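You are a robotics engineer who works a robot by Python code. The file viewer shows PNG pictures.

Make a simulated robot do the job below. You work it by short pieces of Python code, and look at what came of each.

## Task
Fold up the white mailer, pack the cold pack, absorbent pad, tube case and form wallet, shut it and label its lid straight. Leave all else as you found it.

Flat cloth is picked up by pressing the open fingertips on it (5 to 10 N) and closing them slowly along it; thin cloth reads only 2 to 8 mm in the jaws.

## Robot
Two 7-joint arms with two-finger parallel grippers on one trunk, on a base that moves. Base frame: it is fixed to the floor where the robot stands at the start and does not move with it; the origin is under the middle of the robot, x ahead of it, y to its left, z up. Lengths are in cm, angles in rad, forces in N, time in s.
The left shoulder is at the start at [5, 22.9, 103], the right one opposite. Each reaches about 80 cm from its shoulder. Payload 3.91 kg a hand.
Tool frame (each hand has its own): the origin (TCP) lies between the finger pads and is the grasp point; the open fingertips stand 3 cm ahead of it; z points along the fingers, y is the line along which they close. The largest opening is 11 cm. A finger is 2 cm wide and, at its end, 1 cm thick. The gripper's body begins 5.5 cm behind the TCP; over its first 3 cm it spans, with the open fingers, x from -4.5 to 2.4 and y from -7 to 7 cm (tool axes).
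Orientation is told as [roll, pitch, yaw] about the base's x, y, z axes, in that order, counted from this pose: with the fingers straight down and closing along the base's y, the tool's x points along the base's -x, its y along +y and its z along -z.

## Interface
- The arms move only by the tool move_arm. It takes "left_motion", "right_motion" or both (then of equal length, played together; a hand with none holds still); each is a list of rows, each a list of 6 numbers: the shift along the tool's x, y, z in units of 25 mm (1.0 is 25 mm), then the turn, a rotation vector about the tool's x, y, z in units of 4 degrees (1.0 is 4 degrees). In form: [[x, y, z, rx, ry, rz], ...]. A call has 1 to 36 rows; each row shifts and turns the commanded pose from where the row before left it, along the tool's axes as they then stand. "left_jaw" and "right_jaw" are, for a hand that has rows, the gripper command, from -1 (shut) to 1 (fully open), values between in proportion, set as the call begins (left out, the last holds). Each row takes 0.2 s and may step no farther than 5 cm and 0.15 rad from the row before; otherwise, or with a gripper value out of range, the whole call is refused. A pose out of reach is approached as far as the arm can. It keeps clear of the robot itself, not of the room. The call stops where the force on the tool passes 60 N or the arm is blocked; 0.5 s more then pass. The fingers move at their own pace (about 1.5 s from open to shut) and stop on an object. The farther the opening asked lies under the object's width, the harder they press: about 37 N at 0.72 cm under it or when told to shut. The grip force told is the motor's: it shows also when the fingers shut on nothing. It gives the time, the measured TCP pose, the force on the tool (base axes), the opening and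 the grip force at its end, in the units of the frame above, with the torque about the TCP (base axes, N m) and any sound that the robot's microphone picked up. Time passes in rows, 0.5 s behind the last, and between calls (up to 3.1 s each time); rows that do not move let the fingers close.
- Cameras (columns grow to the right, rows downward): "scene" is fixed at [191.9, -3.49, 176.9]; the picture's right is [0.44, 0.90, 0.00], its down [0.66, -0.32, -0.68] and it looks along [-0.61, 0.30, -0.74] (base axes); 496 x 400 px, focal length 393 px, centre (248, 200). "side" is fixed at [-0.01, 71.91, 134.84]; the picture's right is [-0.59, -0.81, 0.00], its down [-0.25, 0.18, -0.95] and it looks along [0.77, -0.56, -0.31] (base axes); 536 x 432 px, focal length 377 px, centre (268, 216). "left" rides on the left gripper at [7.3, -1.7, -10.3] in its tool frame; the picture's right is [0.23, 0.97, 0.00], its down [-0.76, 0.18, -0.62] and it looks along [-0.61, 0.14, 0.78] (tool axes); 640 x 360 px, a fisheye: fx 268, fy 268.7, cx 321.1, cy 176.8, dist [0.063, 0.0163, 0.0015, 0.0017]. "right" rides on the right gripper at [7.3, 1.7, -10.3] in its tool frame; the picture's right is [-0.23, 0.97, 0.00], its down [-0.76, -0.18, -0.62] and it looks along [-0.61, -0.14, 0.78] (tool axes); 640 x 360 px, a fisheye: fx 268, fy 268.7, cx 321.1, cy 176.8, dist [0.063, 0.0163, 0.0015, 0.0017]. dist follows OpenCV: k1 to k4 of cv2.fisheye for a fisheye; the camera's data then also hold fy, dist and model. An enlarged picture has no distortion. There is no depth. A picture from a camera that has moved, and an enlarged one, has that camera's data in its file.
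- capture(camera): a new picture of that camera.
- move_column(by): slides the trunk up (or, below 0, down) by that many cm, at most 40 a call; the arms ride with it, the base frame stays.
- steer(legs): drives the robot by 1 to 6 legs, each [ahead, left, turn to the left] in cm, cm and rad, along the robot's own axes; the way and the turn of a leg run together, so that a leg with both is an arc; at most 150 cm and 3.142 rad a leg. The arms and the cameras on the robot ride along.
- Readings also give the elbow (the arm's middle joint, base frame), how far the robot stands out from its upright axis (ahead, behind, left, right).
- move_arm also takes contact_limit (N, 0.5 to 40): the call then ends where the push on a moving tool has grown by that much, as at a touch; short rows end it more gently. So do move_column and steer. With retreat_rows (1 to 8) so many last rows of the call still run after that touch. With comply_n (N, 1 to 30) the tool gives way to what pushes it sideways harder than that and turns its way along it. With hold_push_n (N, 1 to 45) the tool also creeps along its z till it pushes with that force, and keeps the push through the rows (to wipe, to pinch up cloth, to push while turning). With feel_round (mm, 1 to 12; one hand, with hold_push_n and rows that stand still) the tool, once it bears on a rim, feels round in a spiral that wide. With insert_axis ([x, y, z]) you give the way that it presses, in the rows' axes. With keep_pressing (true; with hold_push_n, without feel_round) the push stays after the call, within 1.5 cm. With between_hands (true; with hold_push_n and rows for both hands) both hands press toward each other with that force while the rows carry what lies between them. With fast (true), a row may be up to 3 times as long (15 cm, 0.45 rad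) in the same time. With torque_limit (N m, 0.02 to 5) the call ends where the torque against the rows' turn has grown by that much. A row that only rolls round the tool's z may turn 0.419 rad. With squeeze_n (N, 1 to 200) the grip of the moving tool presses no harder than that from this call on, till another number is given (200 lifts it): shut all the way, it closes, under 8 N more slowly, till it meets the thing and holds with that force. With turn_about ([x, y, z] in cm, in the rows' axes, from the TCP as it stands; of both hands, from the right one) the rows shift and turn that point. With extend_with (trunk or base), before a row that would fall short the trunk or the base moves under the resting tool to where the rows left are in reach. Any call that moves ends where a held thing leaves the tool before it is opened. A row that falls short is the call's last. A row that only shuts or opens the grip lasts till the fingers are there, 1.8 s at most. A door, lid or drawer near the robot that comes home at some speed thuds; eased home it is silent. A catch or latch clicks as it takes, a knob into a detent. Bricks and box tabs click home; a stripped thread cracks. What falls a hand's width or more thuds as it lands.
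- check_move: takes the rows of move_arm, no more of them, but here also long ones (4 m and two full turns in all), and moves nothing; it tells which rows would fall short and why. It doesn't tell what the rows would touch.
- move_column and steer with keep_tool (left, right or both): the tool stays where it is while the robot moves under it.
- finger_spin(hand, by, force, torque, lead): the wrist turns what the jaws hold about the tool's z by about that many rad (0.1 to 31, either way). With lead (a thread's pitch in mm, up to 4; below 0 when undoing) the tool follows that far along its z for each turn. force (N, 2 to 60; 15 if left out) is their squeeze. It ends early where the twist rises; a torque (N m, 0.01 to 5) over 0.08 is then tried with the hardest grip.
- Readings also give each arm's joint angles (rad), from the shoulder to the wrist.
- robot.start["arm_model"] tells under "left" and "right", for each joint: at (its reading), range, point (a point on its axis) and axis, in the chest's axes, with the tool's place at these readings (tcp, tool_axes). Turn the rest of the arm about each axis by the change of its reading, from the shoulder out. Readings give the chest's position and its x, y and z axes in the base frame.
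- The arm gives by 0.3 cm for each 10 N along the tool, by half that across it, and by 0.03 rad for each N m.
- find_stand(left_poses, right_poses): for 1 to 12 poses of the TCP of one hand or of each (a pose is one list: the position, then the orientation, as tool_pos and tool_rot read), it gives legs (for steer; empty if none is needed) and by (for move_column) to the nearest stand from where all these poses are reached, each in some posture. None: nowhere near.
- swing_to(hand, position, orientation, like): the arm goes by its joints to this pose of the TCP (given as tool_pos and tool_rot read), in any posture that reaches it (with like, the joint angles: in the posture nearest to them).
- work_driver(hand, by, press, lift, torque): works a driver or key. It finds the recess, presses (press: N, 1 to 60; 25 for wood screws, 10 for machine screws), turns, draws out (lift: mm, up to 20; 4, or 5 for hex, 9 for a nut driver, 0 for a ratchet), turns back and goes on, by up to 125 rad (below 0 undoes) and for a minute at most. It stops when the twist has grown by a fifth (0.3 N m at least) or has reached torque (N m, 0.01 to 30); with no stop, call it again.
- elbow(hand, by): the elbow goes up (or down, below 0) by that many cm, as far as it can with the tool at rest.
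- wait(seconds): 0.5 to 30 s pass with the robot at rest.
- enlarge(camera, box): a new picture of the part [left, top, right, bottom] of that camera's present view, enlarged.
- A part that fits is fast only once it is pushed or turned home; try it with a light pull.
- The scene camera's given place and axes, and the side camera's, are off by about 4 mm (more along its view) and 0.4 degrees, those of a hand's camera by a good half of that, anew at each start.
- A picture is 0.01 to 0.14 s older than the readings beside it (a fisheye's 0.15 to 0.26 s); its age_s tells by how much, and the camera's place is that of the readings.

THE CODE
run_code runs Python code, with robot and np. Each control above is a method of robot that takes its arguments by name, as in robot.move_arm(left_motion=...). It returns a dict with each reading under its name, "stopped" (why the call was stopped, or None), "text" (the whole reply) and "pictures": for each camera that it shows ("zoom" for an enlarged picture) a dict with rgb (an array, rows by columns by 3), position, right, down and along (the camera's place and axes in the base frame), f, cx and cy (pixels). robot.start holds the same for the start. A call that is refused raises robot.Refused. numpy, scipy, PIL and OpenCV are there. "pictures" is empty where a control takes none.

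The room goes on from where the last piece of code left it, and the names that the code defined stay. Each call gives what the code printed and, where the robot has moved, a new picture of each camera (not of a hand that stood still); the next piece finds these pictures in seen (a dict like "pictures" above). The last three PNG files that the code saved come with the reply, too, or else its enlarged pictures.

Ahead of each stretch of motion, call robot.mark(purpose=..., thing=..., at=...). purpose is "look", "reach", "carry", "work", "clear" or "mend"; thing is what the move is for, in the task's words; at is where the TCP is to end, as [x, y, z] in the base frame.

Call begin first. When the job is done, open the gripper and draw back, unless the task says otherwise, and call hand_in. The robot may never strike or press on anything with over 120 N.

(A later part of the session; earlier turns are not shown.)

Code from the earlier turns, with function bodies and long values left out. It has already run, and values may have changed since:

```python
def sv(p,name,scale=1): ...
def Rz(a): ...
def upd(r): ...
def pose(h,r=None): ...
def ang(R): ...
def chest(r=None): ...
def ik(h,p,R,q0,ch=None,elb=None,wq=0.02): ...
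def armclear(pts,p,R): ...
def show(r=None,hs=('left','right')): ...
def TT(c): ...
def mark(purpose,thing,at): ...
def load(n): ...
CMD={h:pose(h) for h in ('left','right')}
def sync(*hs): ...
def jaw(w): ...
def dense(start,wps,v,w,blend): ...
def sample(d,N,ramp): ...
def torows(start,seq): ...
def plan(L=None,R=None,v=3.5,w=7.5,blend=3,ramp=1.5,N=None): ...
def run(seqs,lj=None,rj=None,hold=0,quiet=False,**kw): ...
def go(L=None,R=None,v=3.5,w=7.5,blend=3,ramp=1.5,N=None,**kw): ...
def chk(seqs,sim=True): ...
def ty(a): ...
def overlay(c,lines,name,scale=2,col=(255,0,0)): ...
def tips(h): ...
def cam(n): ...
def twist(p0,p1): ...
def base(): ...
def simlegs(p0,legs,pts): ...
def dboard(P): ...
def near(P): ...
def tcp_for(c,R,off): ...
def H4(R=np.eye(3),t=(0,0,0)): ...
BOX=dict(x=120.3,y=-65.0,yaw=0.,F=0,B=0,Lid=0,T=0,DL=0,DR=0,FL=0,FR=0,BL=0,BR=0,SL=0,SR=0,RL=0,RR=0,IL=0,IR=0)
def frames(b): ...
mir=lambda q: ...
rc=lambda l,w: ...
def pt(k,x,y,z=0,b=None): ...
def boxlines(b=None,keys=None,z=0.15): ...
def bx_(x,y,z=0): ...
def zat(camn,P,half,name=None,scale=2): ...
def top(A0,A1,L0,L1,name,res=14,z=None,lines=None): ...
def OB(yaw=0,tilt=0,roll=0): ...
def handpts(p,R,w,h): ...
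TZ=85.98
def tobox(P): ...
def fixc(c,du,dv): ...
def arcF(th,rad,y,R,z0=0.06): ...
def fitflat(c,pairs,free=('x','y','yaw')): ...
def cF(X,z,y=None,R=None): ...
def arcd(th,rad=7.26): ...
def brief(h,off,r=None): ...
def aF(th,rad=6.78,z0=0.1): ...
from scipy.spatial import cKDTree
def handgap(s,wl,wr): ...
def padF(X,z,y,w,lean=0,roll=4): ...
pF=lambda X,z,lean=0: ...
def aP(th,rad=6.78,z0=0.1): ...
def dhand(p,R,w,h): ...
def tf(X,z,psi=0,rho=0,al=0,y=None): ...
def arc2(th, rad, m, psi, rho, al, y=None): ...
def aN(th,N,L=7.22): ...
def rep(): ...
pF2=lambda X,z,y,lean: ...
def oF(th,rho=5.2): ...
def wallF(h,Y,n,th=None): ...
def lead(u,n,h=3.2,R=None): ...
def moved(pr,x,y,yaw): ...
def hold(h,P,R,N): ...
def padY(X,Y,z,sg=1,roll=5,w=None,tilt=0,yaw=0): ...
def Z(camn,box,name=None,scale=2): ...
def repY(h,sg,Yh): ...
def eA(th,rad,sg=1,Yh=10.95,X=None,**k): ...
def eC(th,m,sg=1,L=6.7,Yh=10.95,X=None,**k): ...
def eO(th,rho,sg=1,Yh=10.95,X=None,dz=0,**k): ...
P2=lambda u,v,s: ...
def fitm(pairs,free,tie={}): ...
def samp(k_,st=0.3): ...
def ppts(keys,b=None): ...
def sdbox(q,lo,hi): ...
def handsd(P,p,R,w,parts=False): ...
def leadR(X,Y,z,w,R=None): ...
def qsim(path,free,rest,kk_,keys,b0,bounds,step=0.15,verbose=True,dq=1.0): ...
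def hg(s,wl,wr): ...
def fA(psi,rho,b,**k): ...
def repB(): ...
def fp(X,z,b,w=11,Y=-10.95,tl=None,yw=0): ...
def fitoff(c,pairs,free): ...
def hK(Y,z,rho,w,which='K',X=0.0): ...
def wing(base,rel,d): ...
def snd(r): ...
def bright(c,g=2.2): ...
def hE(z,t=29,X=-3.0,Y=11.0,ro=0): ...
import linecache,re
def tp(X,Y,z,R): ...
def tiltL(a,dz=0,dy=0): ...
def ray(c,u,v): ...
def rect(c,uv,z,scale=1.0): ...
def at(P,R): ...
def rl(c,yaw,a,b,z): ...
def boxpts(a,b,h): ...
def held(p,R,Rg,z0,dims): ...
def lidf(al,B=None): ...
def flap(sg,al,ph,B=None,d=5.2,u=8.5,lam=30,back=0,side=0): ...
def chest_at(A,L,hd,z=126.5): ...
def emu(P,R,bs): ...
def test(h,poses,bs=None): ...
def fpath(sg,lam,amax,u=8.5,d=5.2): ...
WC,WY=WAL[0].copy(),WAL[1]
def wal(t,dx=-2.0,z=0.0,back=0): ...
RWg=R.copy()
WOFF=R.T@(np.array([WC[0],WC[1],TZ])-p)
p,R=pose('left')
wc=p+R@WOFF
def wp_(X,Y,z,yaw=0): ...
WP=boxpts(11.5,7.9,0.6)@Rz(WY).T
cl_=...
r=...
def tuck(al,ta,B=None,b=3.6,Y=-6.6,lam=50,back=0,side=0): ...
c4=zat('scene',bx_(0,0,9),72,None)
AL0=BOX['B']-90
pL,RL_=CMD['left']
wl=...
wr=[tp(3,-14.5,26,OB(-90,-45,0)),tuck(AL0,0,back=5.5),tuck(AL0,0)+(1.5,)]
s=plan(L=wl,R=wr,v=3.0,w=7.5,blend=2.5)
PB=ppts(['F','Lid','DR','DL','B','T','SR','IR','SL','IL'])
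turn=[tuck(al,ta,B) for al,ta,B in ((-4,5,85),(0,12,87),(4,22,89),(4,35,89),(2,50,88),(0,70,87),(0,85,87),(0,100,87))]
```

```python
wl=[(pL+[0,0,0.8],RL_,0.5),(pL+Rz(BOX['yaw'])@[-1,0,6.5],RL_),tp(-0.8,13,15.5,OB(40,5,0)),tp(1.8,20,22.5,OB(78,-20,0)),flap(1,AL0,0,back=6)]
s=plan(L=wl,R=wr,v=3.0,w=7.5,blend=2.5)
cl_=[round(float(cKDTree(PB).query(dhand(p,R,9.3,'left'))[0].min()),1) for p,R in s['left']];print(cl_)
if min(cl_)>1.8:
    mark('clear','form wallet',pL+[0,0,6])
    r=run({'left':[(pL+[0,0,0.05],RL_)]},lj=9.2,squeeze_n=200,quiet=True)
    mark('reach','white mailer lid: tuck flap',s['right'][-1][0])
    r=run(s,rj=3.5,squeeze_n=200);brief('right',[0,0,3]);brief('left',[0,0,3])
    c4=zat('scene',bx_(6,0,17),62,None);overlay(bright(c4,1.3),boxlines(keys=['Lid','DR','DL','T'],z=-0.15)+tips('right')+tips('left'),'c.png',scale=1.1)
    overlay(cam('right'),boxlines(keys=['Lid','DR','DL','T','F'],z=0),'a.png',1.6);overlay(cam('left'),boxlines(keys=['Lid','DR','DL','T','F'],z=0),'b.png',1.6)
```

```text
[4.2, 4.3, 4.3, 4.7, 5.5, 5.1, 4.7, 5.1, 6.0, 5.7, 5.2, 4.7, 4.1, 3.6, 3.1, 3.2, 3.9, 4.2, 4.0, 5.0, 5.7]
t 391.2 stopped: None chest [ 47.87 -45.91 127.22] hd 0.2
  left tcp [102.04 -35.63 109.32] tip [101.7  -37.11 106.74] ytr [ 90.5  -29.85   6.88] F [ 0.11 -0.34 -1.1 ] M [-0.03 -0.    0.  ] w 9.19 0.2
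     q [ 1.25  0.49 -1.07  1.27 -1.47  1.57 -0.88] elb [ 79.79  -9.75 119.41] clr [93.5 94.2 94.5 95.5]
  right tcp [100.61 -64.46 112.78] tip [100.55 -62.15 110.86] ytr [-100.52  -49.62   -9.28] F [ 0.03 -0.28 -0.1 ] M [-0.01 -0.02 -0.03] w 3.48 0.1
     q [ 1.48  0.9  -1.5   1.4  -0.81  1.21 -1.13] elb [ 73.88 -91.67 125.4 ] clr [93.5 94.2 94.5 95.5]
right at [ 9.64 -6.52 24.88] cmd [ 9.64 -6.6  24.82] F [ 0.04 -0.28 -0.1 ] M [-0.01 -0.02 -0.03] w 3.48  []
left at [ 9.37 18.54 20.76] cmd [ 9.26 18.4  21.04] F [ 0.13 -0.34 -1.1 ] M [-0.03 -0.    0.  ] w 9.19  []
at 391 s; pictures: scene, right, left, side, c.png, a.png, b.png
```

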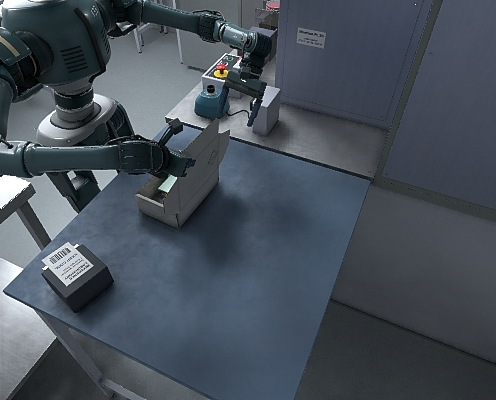

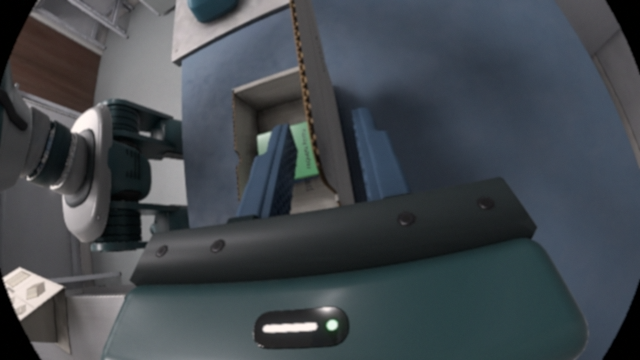

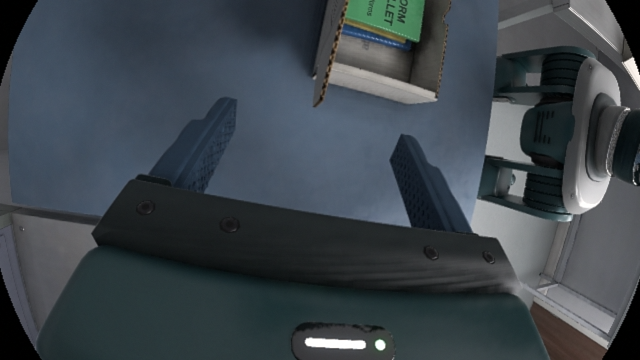

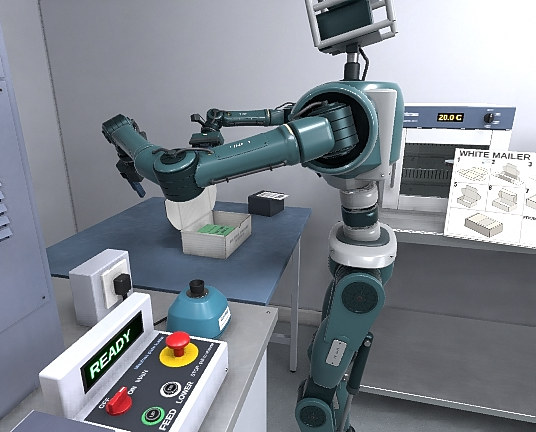

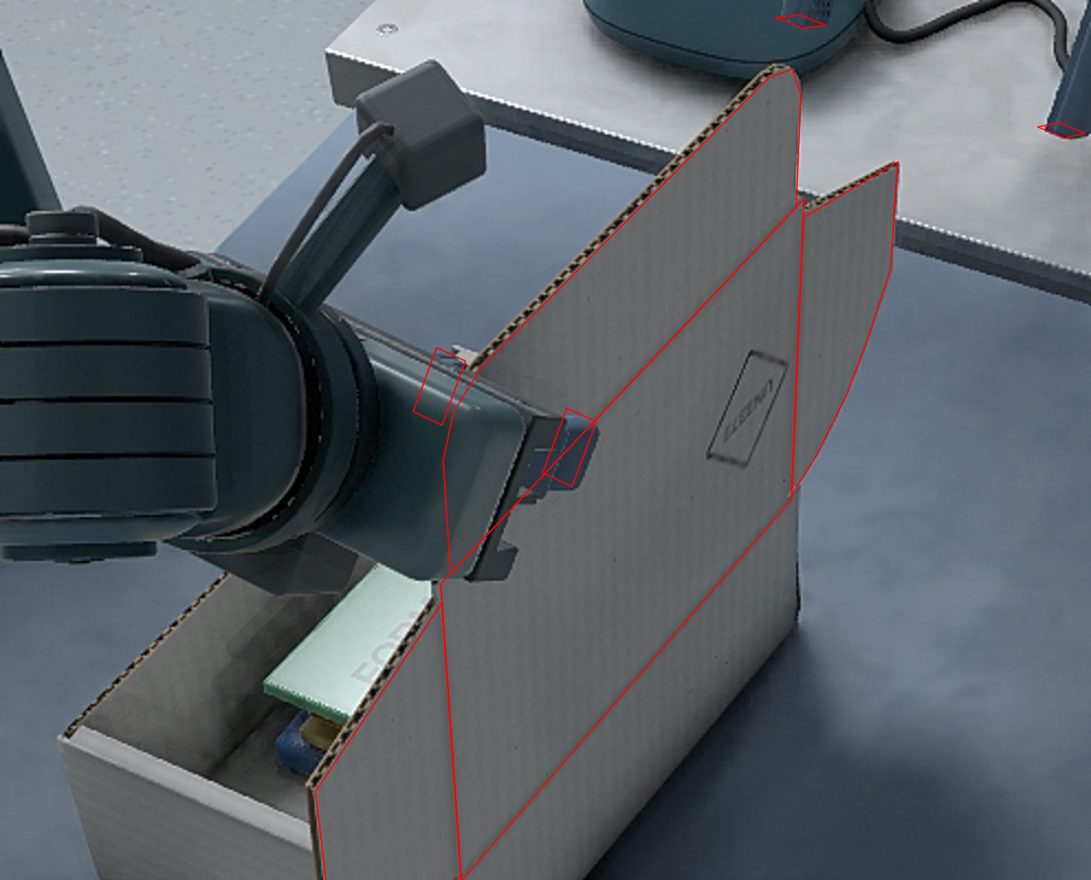

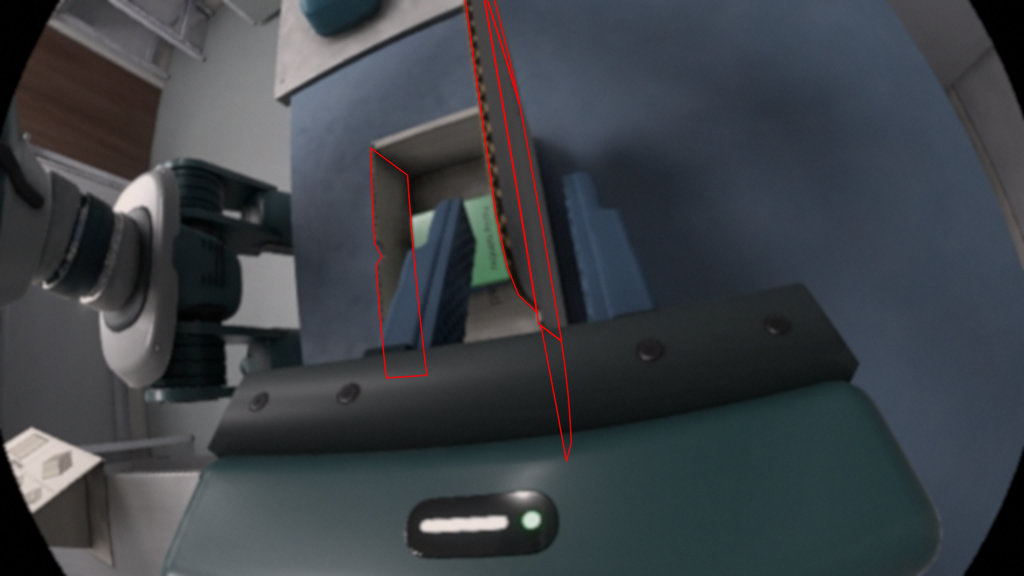

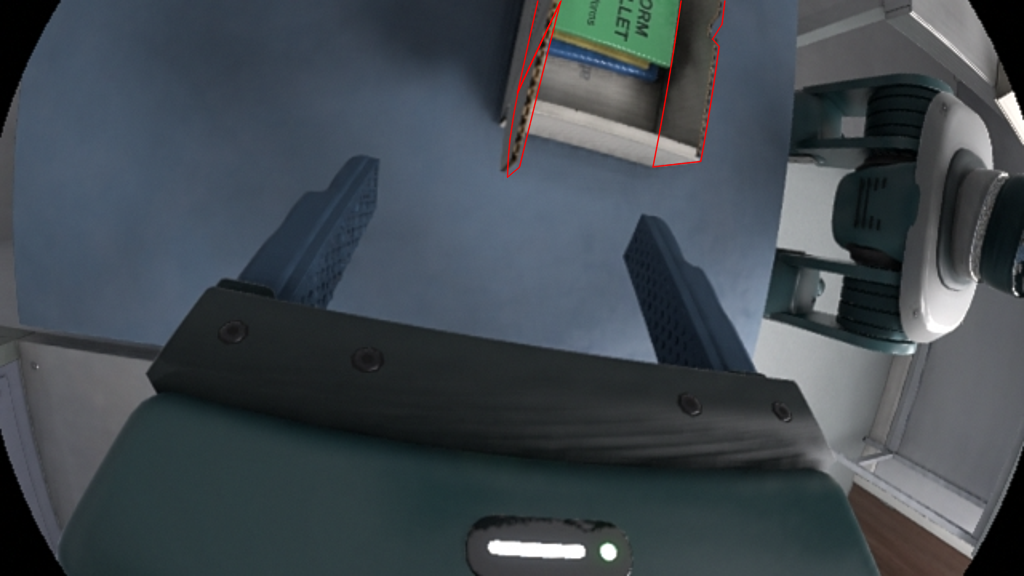

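```python
sync('right')
mark('work','white mailer lid: tuck flap',tuck(0,100)[0])
r=run({'right':[tuck(AL0,0)],'left':[CMD['left']]},rj=0,lj=3.5,hold=1,quiet=True);brief('right',[0,0,3]);print(r['right_grip_force'])
turn=[tuck(al,ta) for al,ta in ((-3,6),(1,13),(4,21),(3,33),(1,48),(0,65),(0,83),(0,100))]
if r['right_grip_width']<0.6 and r['right_grip_force']>20:
    r=go(R=turn,v=1.5,w=6.5,blend=0.3,ramp=1.5,quiet=True);brief('right',[0,0,3])
c4=zat('scene',bx_(4,0,14),66,None);overlay(bright(c4,1.3),boxlines(dict(BOX,Lid=5.8,T=100),keys=['Lid','DR','DL','T','B','SR'],z=-0.15),'c.png',scale=1.1)
c=zat('side',bx_(2,0,13),55,'a.png')
```

```text
right at [ 9.89 -6.74 24.86] cmd [ 9.64 -6.6  24.82] F [-0.93 -0.44 -0.5 ] M [0.04 0.03 0.03] w 0.18  []
36.9
right at [ 4.56 -6.88 20.66] cmd [ 4.34 -6.6  20.69] F [-0.95 -0.3   2.4 ] M [-0.06  0.    0.22] w 0.18  []
at 396 s; pictures: scene, right, left, side, c.png, a.png
```

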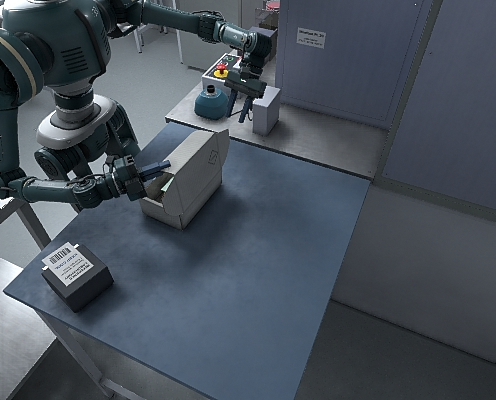

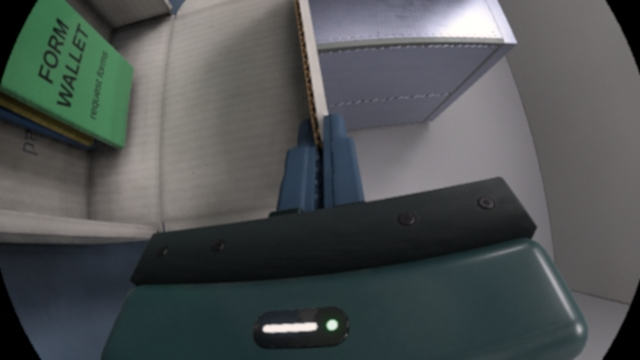

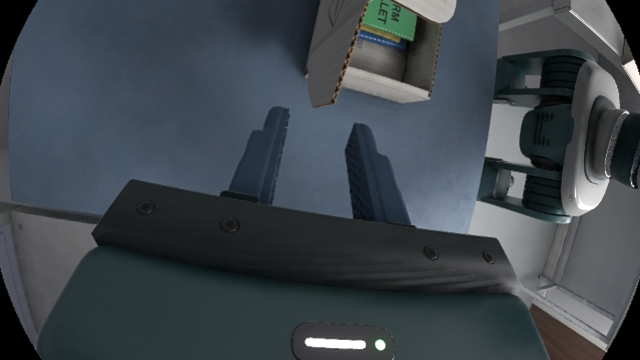

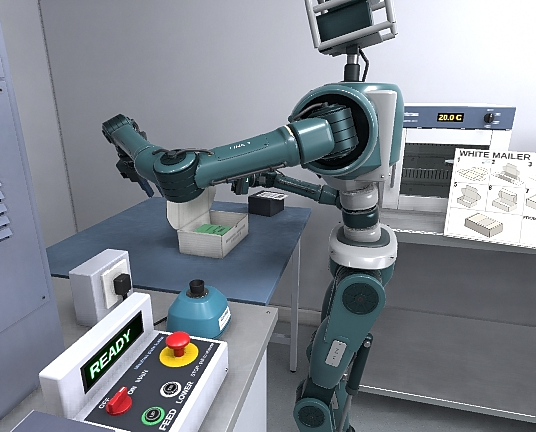

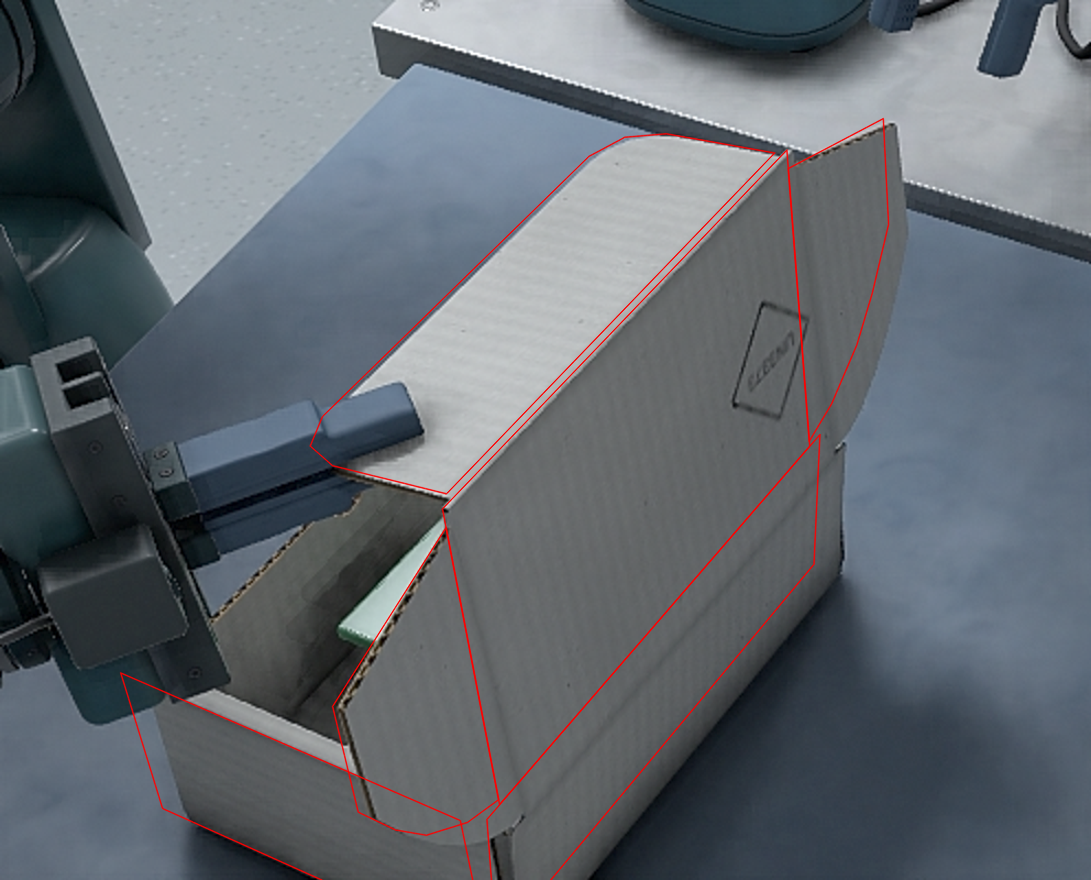

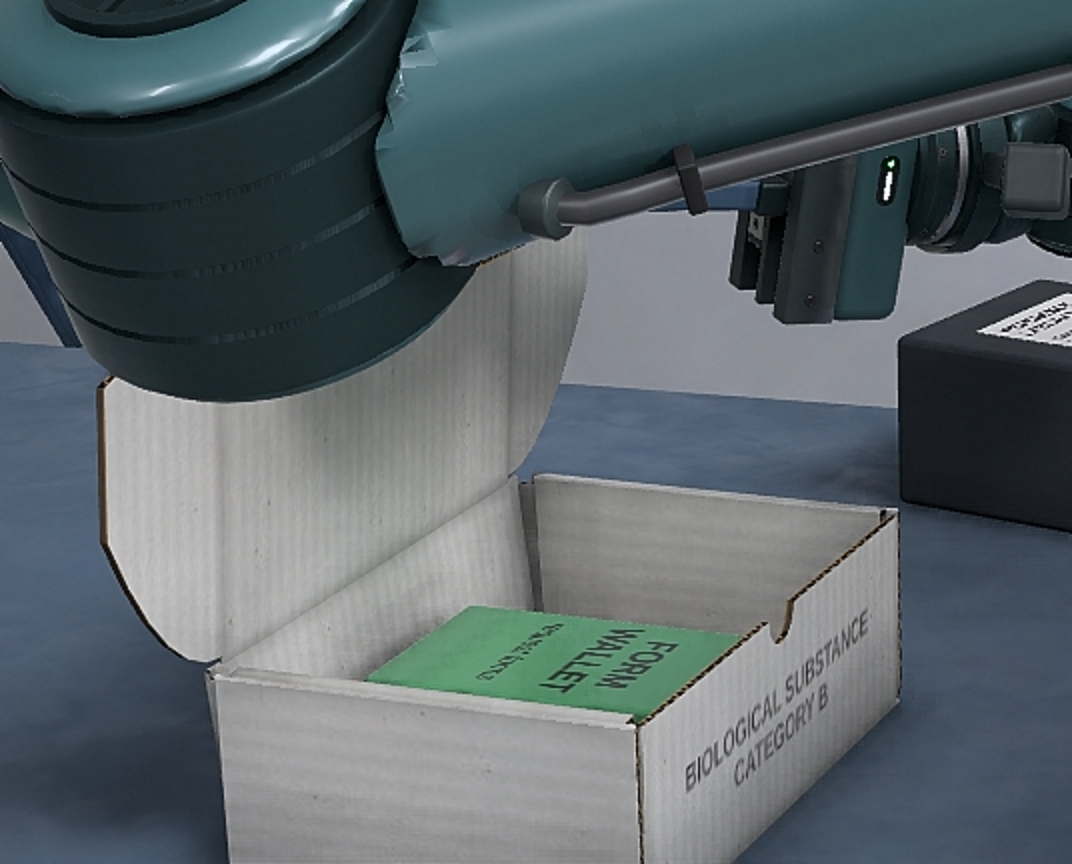

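```python
BOX.update(Lid=9,T=96)
pairs=[(c4,('DR',(6.4,11.0,0),P2(342,708,1.1))),(c4,('DL',(6.4,-11.0,0),P2(892,125,1.1))),(c4,('Lid',(13.9,-10.2,-0.1),P2(446,509,1.1))),(c4,('Lid',(13.9,10.2,-0.1),P2(791,153,1.1))),
(c4,('SL',(0,-7.3,-0.15),P2(842,571,1.1))),(c4,('SR',(0,-7.3,-0.15),P2(187,817,1.1))),(c4,('SR',(7.3,7.3,0),P2(493,838,1.1)))]
fitm(pairs,('x','y','yaw','Lid'))
c5=zat('scene',bx_(2,0,11),72,None);overlay(bright(c5,1.3),boxlines(keys=['Lid','DR','DL','T','B','SR','F'],z=-0.15),'c.png',scale=1.2)
sync('right');brief('right',[0,0,3]);p,R=tuck(BOX['Lid']+BOX['B']-90,96.5);print(tobox(p+3*R[:,2]),ang(R),ang(pose('right')[1]))
```

```text
{'x': 92.54, 'y': -55.22, 'yaw': -3.35, 'Lid': 9.78} res [-3.  3. -1. -2.  1.  3.  1.  0.  4. -3.  1.  3. -2. -6.]
right at [ 3.32 -6.82 20.66] cmd [ 3.32 -6.82 20.66] F [-0.95 -0.3   2.4 ] M [-0.06  0.    0.22] w 0.18  []
[ 3.37 -6.6  20.62] [-43.83   8.04  96.8 ] [-43.4    7.79  96.49]
at 396 s; pictures: c.png
```

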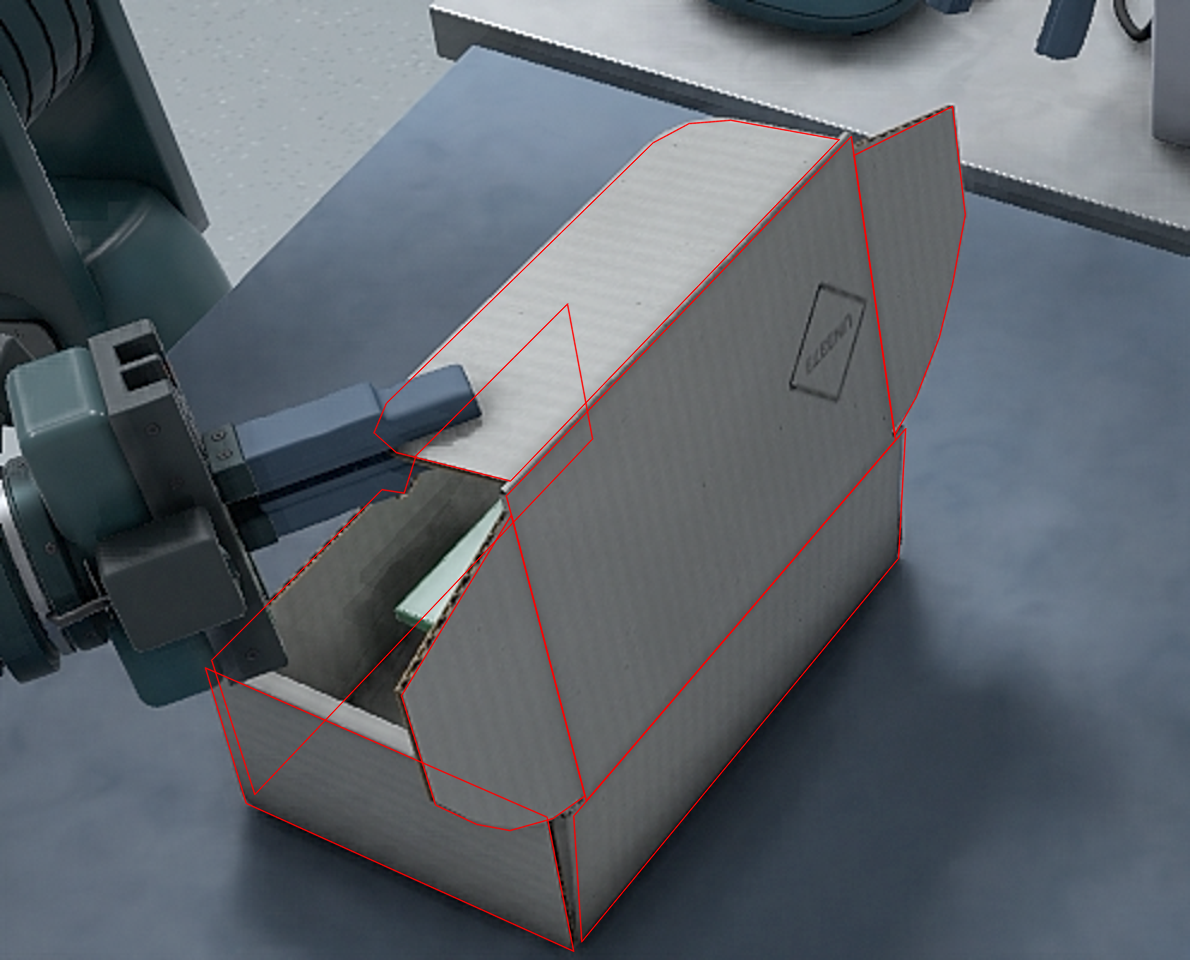

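```python
def shiftp(pr,sx): return (pr[0]+Rz(BOX['yaw'])@[sx,0,0],pr[1])
bb=dict(BOX,Lid=1,T=48,DL=92,DR=92);PT=ppts(['T','Lid'],bb)
for lam in (15,20,25,30):
    for d,u in ((5.0,8.5),(5.2,8.0)):
        o=[]
        for h,sg in (('left',1),('right',-1)):
            o.append(min(float(min(cKDTree(PT).query(dhand(*flap(sg,-4.8,f_,lam=lam,d=d,u=u),w_,h))[0].min(),handsd(PT,*flap(sg,-4.8,f_,lam=lam,d=d,u=u),w_).min())) for f_ in (50,70,92) for w_ in (0.3,2.0)))
        print(lam,d,u,np.round(o,1))
rel=[tuck(2,85),tuck(-1,72),tuck(-3,61),tuck(-4,54,back=4.5)]
def fpath2(sg,lam,amax=50,S=11,d=5.0,u=8.5):
    k=dict(lam=lam,u=u,d=d)
    return [flap(sg,-5,0,back=5,**k)]+[flap(sg,-5,f_,**k) for f_ in (0,23,46,69,92)]+[shiftp(flap(sg,a_,92,90,**k),S*(a_+5)/(amax+5)) for a_ in np.linspace(5,amax,7)]
for lam in (20,25,30):
    a={'right_motion':torows(CMD['right'],rel+fpath2(-1,lam)),'left_motion':torows(CMD['left'],[CMD['left']]*4+fpath2(1,lam))}
    print(lam,robot.check_move(**a)['text'][:400])
```

```text
15 5.0 8.5 [0. 0.]
15 5.2 8.0 [0.3 0.3]
20 5.0 8.5 [0.8 0.8]
20 5.2 8.0 [1.2 1.2]
25 5.0 8.5 [1.6 1.6]
25 5.2 8.0 [2. 2.]
30 5.0 8.5 [2.4 2.4]
30 5.2 8.0 [2.8 2.8]
20 right hand would fall short: row 15, 16, 17 (row 15: joint 5 at its end (1 is at the shoulder); short by 1.3 cm and 0.122 rad; another posture of the arm reaches the last pose; with extend_with the robot looks for a place from which the rows are in reach)
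25 left hand would fall short: row 17 (row 17: joint 3, 5 at its end (1 is at the shoulder); short by 0.4 cm and 0.035 rad; another posture of the arm reaches the last pose; with extend_with the robot looks for a place from which the rows are in reach)
right hand would fall short: row 14, 15, 16, 17 (row 14: joint 5 at its end (1 is at the shoulder); short by 0.5 cm and 0.052 rad; another posture of 
30 left hand would fall short: row 17 (row 17: joint 3, 5 at its end (1 is at the shoulder); short by 1.4 cm and 0.087 rad; another posture of the arm reaches the last pose; with extend_with the robot looks for a place from which the rows are in reach)
right hand would fall short: row 13, 14, 15, 16, 17 (row 13: joint 5 at its end (1 is at the shoulder); short by 0.3 cm and 0.035 rad; another posture
at 396 s; pictures: scene, side
```

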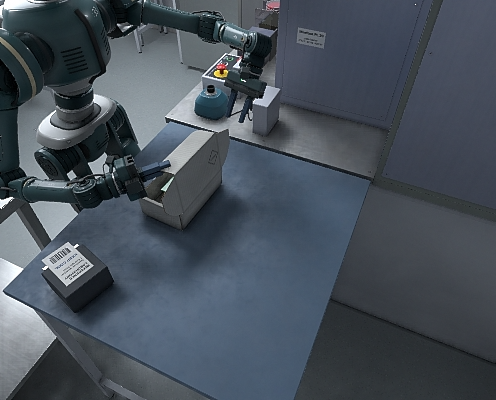

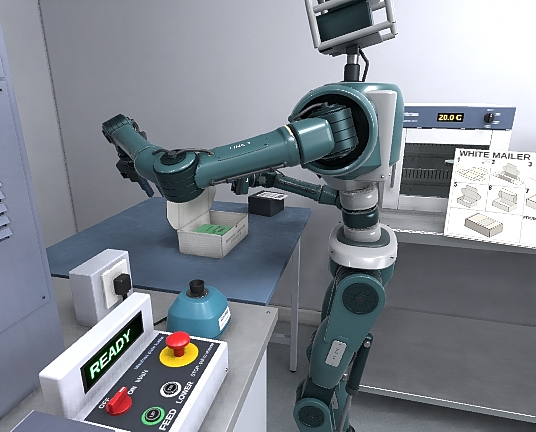

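```python
cp,cR=chest();print(cp)
for dz in (0,6,10,14,18):
    up=lambda L_:[(p+[0,0,dz],R) for p,R in L_]
    for lam in (20,):
        a={'right_motion':torows(CMD['right'],up(rel+fpath2(-1,lam,d=5.2,u=8.0))),'left_motion':torows(CMD['left'],up([CMD['left']]*4+fpath2(1,lam,d=5.2,u=8.0)))}
        t=robot.check_move(**a)['text'];print(dz,lam,[l[:150] for l in t.split('\n')])
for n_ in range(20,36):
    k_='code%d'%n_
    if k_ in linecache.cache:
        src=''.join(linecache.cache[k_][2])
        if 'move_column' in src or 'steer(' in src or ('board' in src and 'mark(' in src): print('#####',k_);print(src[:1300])
```

```text
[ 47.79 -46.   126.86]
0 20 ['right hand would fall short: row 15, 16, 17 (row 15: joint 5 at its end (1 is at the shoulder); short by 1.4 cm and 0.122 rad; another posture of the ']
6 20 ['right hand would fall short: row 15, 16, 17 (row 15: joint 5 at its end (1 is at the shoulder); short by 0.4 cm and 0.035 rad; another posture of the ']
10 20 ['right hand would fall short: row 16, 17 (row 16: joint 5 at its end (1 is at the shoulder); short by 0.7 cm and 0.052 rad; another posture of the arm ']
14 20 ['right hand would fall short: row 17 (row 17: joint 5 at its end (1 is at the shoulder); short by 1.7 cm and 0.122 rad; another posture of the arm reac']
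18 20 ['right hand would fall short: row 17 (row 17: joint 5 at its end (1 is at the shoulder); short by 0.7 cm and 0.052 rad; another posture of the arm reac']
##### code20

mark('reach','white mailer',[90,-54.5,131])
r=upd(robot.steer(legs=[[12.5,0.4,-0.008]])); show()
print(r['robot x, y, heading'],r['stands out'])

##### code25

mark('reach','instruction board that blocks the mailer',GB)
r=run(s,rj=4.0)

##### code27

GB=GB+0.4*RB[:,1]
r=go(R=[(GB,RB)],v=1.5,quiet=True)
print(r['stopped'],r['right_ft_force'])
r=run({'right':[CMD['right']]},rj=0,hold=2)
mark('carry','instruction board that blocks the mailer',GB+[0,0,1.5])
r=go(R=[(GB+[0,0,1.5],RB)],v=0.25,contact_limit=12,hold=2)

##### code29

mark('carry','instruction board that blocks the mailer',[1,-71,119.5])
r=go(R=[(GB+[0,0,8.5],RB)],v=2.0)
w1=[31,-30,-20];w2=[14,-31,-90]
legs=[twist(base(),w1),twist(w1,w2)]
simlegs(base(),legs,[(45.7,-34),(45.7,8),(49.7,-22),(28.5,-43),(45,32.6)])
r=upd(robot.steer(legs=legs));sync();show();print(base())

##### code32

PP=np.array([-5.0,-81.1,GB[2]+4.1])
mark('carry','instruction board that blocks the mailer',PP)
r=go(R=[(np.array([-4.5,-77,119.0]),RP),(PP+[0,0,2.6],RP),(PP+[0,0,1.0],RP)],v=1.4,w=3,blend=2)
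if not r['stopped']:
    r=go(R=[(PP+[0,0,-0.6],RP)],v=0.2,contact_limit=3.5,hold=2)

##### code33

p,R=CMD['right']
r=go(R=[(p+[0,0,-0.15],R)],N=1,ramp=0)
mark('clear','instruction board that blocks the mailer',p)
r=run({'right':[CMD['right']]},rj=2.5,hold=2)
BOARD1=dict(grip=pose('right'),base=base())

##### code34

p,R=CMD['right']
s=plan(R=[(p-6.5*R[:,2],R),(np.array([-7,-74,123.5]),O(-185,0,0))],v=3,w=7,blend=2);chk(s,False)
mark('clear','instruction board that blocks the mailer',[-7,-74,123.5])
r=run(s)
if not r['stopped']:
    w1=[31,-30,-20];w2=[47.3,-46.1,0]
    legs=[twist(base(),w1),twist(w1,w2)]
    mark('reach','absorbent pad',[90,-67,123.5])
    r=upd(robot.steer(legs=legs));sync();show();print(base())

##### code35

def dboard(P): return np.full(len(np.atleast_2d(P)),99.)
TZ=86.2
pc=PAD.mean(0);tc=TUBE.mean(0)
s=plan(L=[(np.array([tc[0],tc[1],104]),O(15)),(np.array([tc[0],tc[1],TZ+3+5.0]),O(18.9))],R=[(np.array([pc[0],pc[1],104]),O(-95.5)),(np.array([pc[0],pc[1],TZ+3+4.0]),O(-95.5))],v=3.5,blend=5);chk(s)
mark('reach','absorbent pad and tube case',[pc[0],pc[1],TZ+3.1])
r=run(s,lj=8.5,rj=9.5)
at 396 s; pictures: scene, side
```

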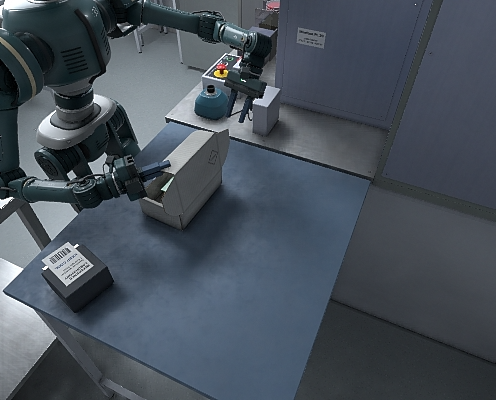

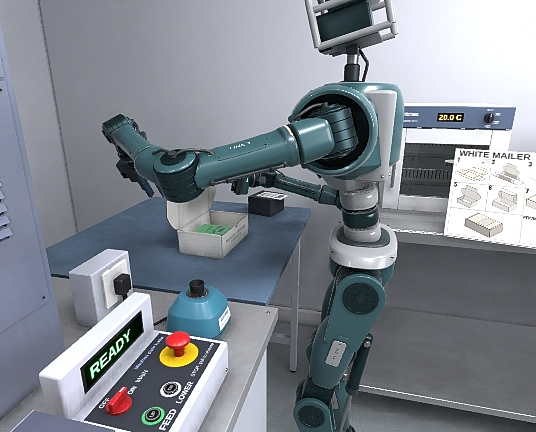

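```python
def shiftp(pr,sx,sy=0): return (pr[0]+Rz(BOX['yaw'])@[sx,sy,0],pr[1])
als=[5,15,25,30,34,37,40,43,46,49,52]
def fpath3(sg,lam,S,SY,a1=36,d=5.2,u=8.0):
    k=dict(lam=lam,u=u,d=d);f=lambda a_:min(1,(a_+5)/(a1+5))
    return [flap(sg,-5,0,back=5,**k)]+[flap(sg,-5,f_,**k) for f_ in (0,30,60,92)]+[shiftp(flap(sg,a_,92,90,**k),S*f(a_),SY*f(a_)) for a_ in als]
def first(t,h):
    m=re.search(h+r' hand would fall short: row (\d+)',t);return 'all' if not m else ('row',m.group(1)) if int(m.group(1))<10 else als[int(m.group(1))-10]
for lam in (17,20):
  for S,SY in ((11,0),(11,5),(11,9),(14,0),(14,5)):
    a={'right_motion':torows(CMD['right'],rel+fpath3(-1,lam,S,SY)),'left_motion':torows(CMD['left'],[CMD['left']]*4+fpath3(1,lam,S,SY))}
    t=robot.check_move(**a)['text'];print(lam,S,SY,'first short angle: right',first(t,'right'),'left',first(t,'left'))
```

```text
17 11 0 first short angle: right 34 left all
17 11 5 first short angle: right 43 left 49
17 11 9 first short angle: right 49 left 46
17 14 0 first short angle: right 34 left all
17 14 5 first short angle: right 46 left 52
20 11 0 first short angle: right 34 left all
20 11 5 first short angle: right 43 left 49
20 11 9 first short angle: right 49 left 43
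20 14 0 first short angle: right 34 left all
20 14 5 first short angle: right 43 left 49
at 396 s; pictures: scene, side
```

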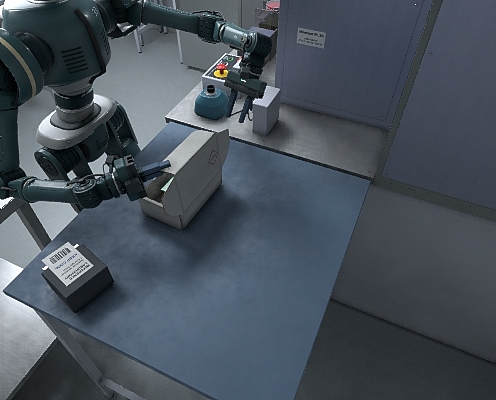

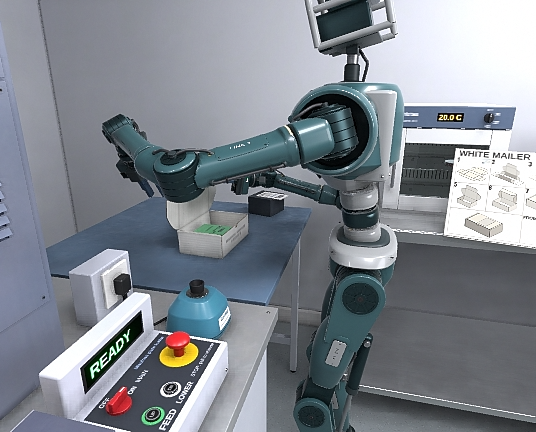

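```python
FK=dict(lam=20,u=8.0,d=5.1)
wr=[tuck(2,86),tuck(-1,73),tuck(-3,62),tuck(-4,54,back=4.8),flap(-1,-4.5,0,back=7,**FK),flap(-1,-4.5,0,**FK)+(1.6,)]
wl=[flap(1,-4.5,0,back=5,**FK),flap(1,-4.5,0,**FK)+(1.6,)]
sR=plan(R=wr,v=2.4,w=7,blend=1.5)['right'];sL=plan(L=wl,v=2,w=5,blend=1.5)['left']
s={'left':[CMD['left']]*(len(sR)-len(sL))+sL,'right':sR};chk(s)
PB=ppts(['F','Lid','DR','DL','B','T','SR','SL'],dict(BOX,Lid=1.3,T=48))
cR_=[round(float(cKDTree(PB).query(dhand(p,R,3.2,'right'))[0].min()),1) for p,R in s['right']];cL_=[round(float(cKDTree(PB).query(dhand(p,R,3.5,'left'))[0].min()),1) for p,R in s['left']];print(cR_,cL_)
if min(cR_[9:])>1.0 and min(cL_)>1.0:
    mark('reach','white mailer lid: dust flaps',s['right'][-1][0])
    r=run(s,rj=3.2,quiet=True);brief('right',[0,0,3]);brief('left',[0,0,3])
    BOX.update(Lid=1.3,T=48)
    c5=zat('scene',bx_(3,0,12),72,None);overlay(bright(c5,1.3),boxlines(keys=['Lid','DR','DL','T','B','SR','F'],z=-0.15),'c.png',scale=1.2)
    overlay(cam('right'),boxlines(keys=['Lid','DR','DL','T','F'],z=0),'a.png',1.6);overlay(cam('left'),boxlines(keys=['Lid','DR','DL','T','F'],z=0),'b.png',1.6)
```

```text
23 rows: every row is in reach
  left q [ 1.26  0.36 -1.19  1.21 -1.62  1.53 -0.84] err 0.00 elb [ 81.17 -13.75 118.6 ] minclr [93.5 94.2 94.5 95.5]
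  right q [ 0.92  0.66 -0.61  1.38 -1.84  1.83 -1.04] err 0.00 elb [ 73.91 -86.97 112.89] minclr [93.5 94.2 94.5 95.5]
[2.2, 1.5, 0.9, 0.2, 0.1, 0.1, 0.1, 0.5, 1.5, 1.7, 2.1, 2.6, 3.4, 4.1, 4.0, 3.9, 3.9, 3.5, 2.4, 1.6, 1.6, 1.6, 1.6] [3.2, 3.2, 3.2, 3.2, 3.2, 3.2, 3.2, 3.2, 3.2, 3.2, 3.2, 3.2, 3.2, 3.2, 3.2, 3.2, 3.1, 2.7, 2.2, 1.7, 1.7, 1.7, 1.7]
right at [  8.38 -15.11  15.35] cmd [  8.51 -15.3   15.39] F [-1.06 -0.96  0.1 ] M [0.01 0.01 0.02] w 3.22  []
left at [ 8.54 15.38 15.08] cmd [ 8.51 15.3  15.39] F [ 0.71  1.33 -0.4 ] M [0.01 0.01 0.  ] w 3.44  []
at 401 s; pictures: scene, right, left, side, c.png, a.png, b.png
```

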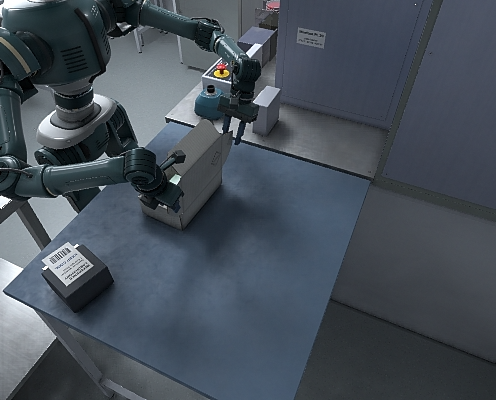

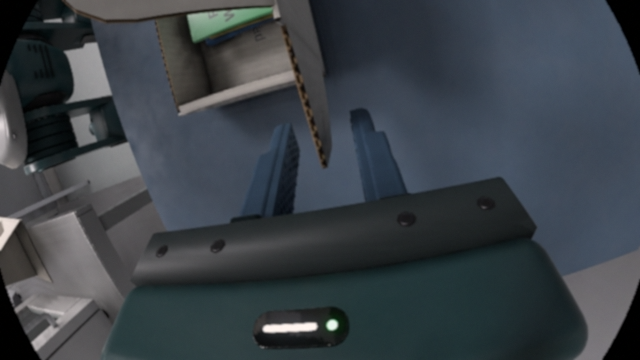

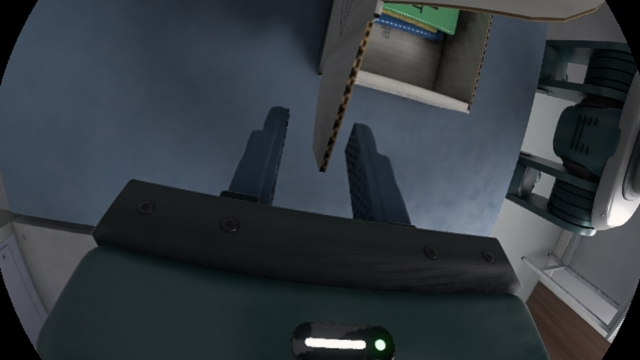

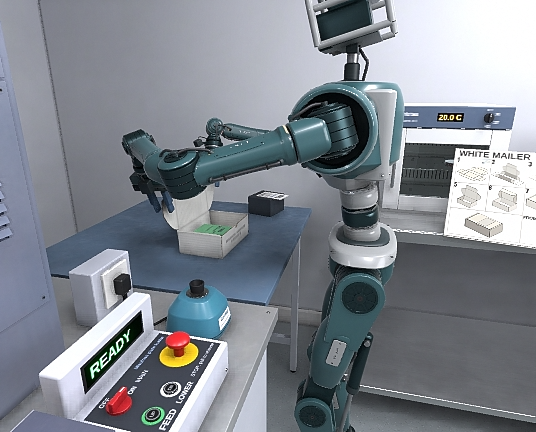

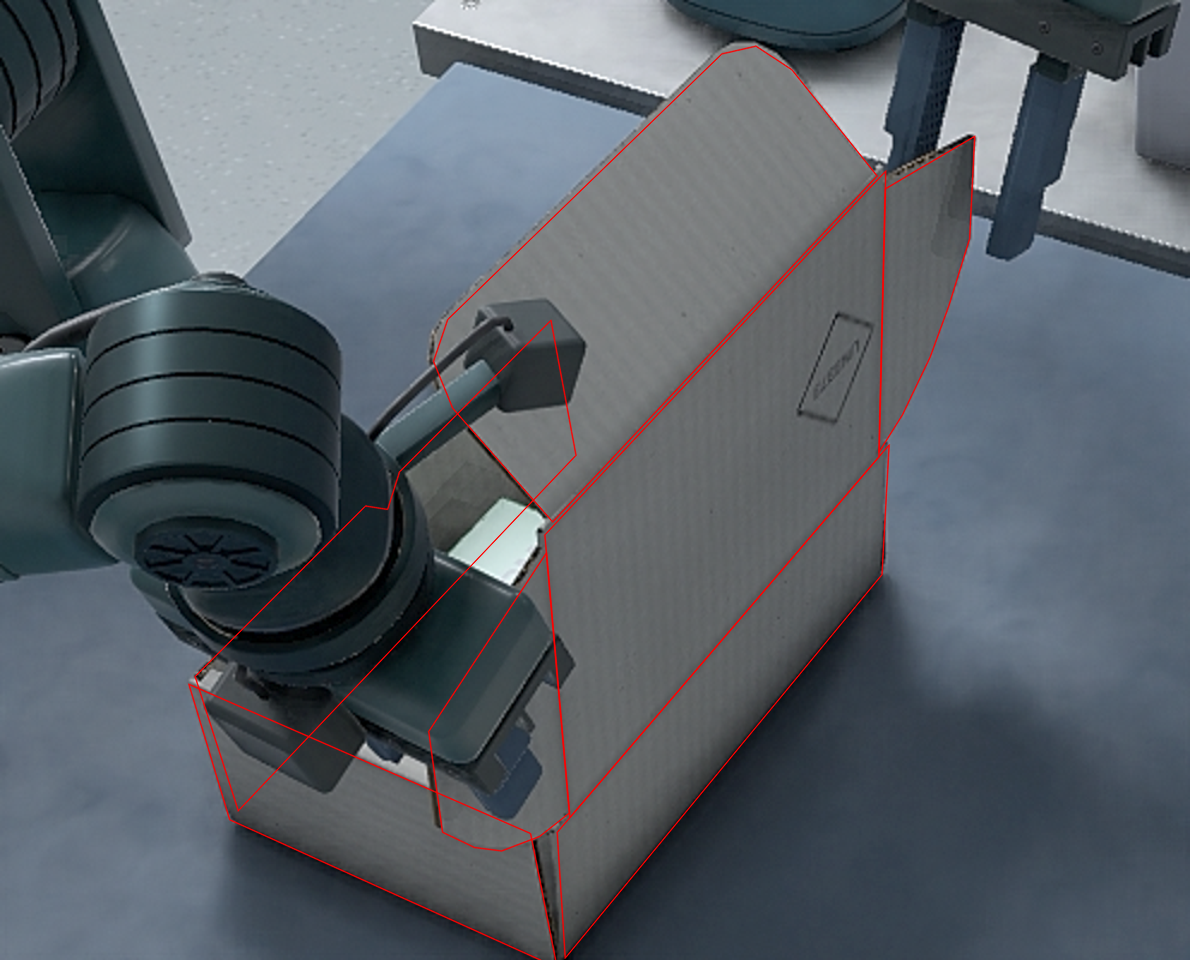

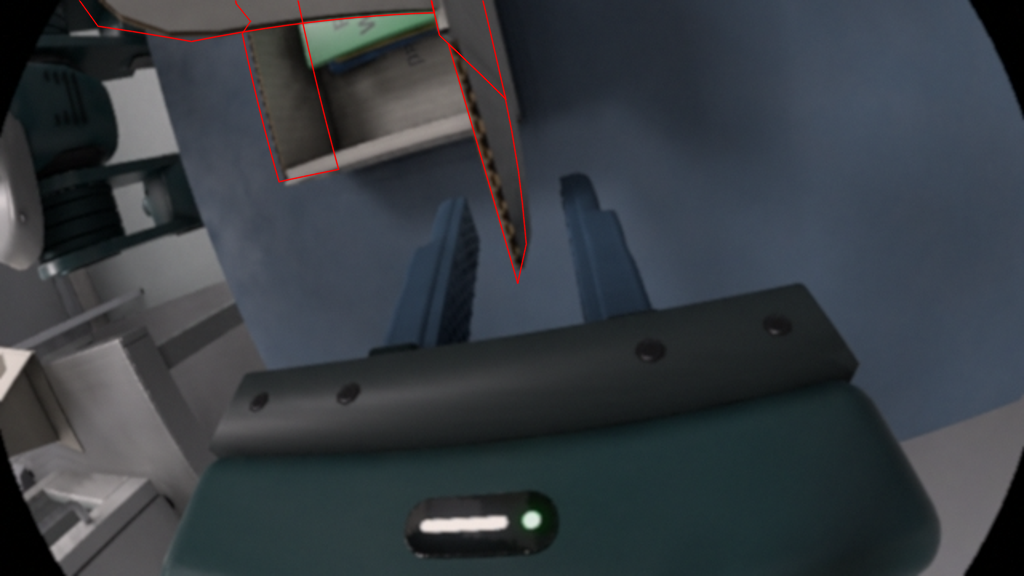

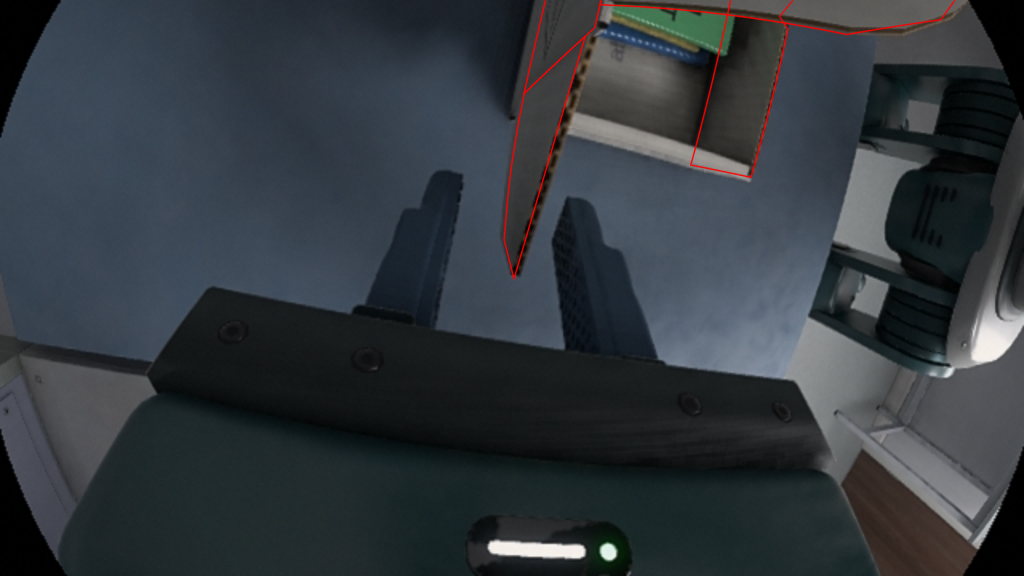

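```python
sync();BOX.update(Lid=1.7,T=50);A0=-4.1
def fp4(sg,S,SY,a1=42):
    f=lambda a_:min(1,(a_+4.1)/(a1+4.1))
    return [flap(sg,A0,f_,**FK) for f_ in (0,15,30,45,60,75,85,90,92)]+[shiftp(flap(sg,a_,92,90,**FK),S*f(a_),SY*f(a_)) for a_ in als]
for S,SY in ((11,0),(11,4),(11,7)):
    a={'right_motion':torows(CMD['right'],fp4(-1,S,SY)),'left_motion':torows(CMD['left'],fp4(1,S,SY))}
    t=robot.check_move(**a)['text'];print(S,SY,'first short angle: right',first(t,'right'),'left',first(t,'left'))
print(hg({'left':fp4(1,11,7),'right':fp4(-1,11,7)},.3,.3))
```

```text
11 0 first short angle: right 34 left all
11 4 first short angle: right 40 left 49
11 7 first short angle: right 43 left 46
[21.3 21.8 22.2 20.5 16.3 12.4 10.   9.   8.2  8.2  8.2  8.2  8.2  8.2  8.2  8.2  8.2  8.2  8.2  8.2]
at 401 s; pictures: scene, side
```

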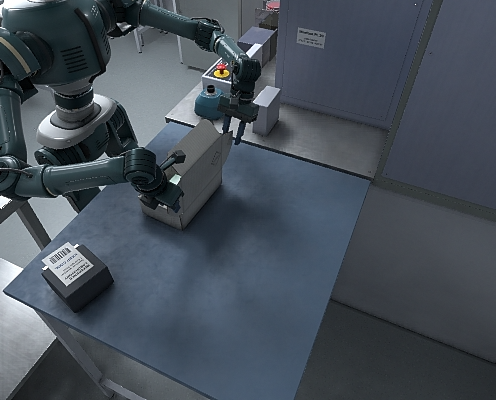

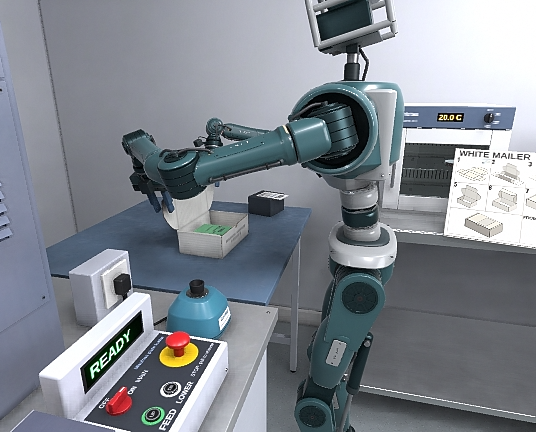

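```python
mark('work','white mailer lid: dust flaps',flap(-1,A0,90,**FK)[0])
r=run({'left':[flap(1,A0,0,**FK)],'right':[flap(-1,A0,0,**FK)]},lj=0,rj=0,hold=2,quiet=True);brief('left',[0,0,3]);brief('right',[0,0,3])
def ease(n,ramp=2):
    t=np.arange(n)+.5;v=np.minimum(1,np.minimum(t,n-t)/ramp);return np.cumsum(v)/v.sum()
if all(r[h+'_grip_width']<0.6 and r[h+'_grip_force']>20 for h in ('left','right')):
    fs=90*ease(17)
    r=run({'left':[flap(1,A0,f_,**FK) for f_ in fs],'right':[flap(-1,A0,f_,**FK) for f_ in fs]},quiet=True);brief('left',[0,0,3]);brief('right',[0,0,3])
    BOX.update(DL=90,DR=90)
    c5=zat('scene',bx_(3,0,12),62,None);overlay(bright(c5,1.3),boxlines(keys=['Lid','DR','T','B','SR'],z=-0.15),'c.png',scale=1.2)
    c6=zat('side',bx_(3,0,11),48,'a.png')
    print([ang(pose(h)[1]) for h in ('left','right')],[ang(CMD[h][1]) for h in ('left','right')])
```

```text
left at [ 8.43 15.22 15.42] cmd [ 8.46 15.3  15.39] F [-0.22 -0.82  0.  ] M [-0.02 -0.05 -0.02] w 0.25  []
right at [  8.45 -15.29  15.4 ] cmd [  8.46 -15.3   15.39] F [ 0.88 -0.14  0.4 ] M [ 0.06  0.02 -0.04] w 0.22  []
left at [ 3.04 10.07 15.76] cmd [ 3.37 10.2  15.76] F [-0.46  1.07 -2.4 ] M [ 0.07  0.03 -0.06] w 0.19  []
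right at [  3.41 -10.21  15.97] cmd [  3.37 -10.2   15.76] F [-0.48 -0.15  2.9 ] M [0.05 0.09 0.08] w 0.18  []
[array([176.69, -16.21,  -0.06]), array([176.63, -15.99,   0.  ])] [array([176.65, -15.9 ,   0.  ]), array([176.65, -15.9 ,   0.  ])]
at 406 s; pictures: scene, right, left, side, c.png, a.png
```

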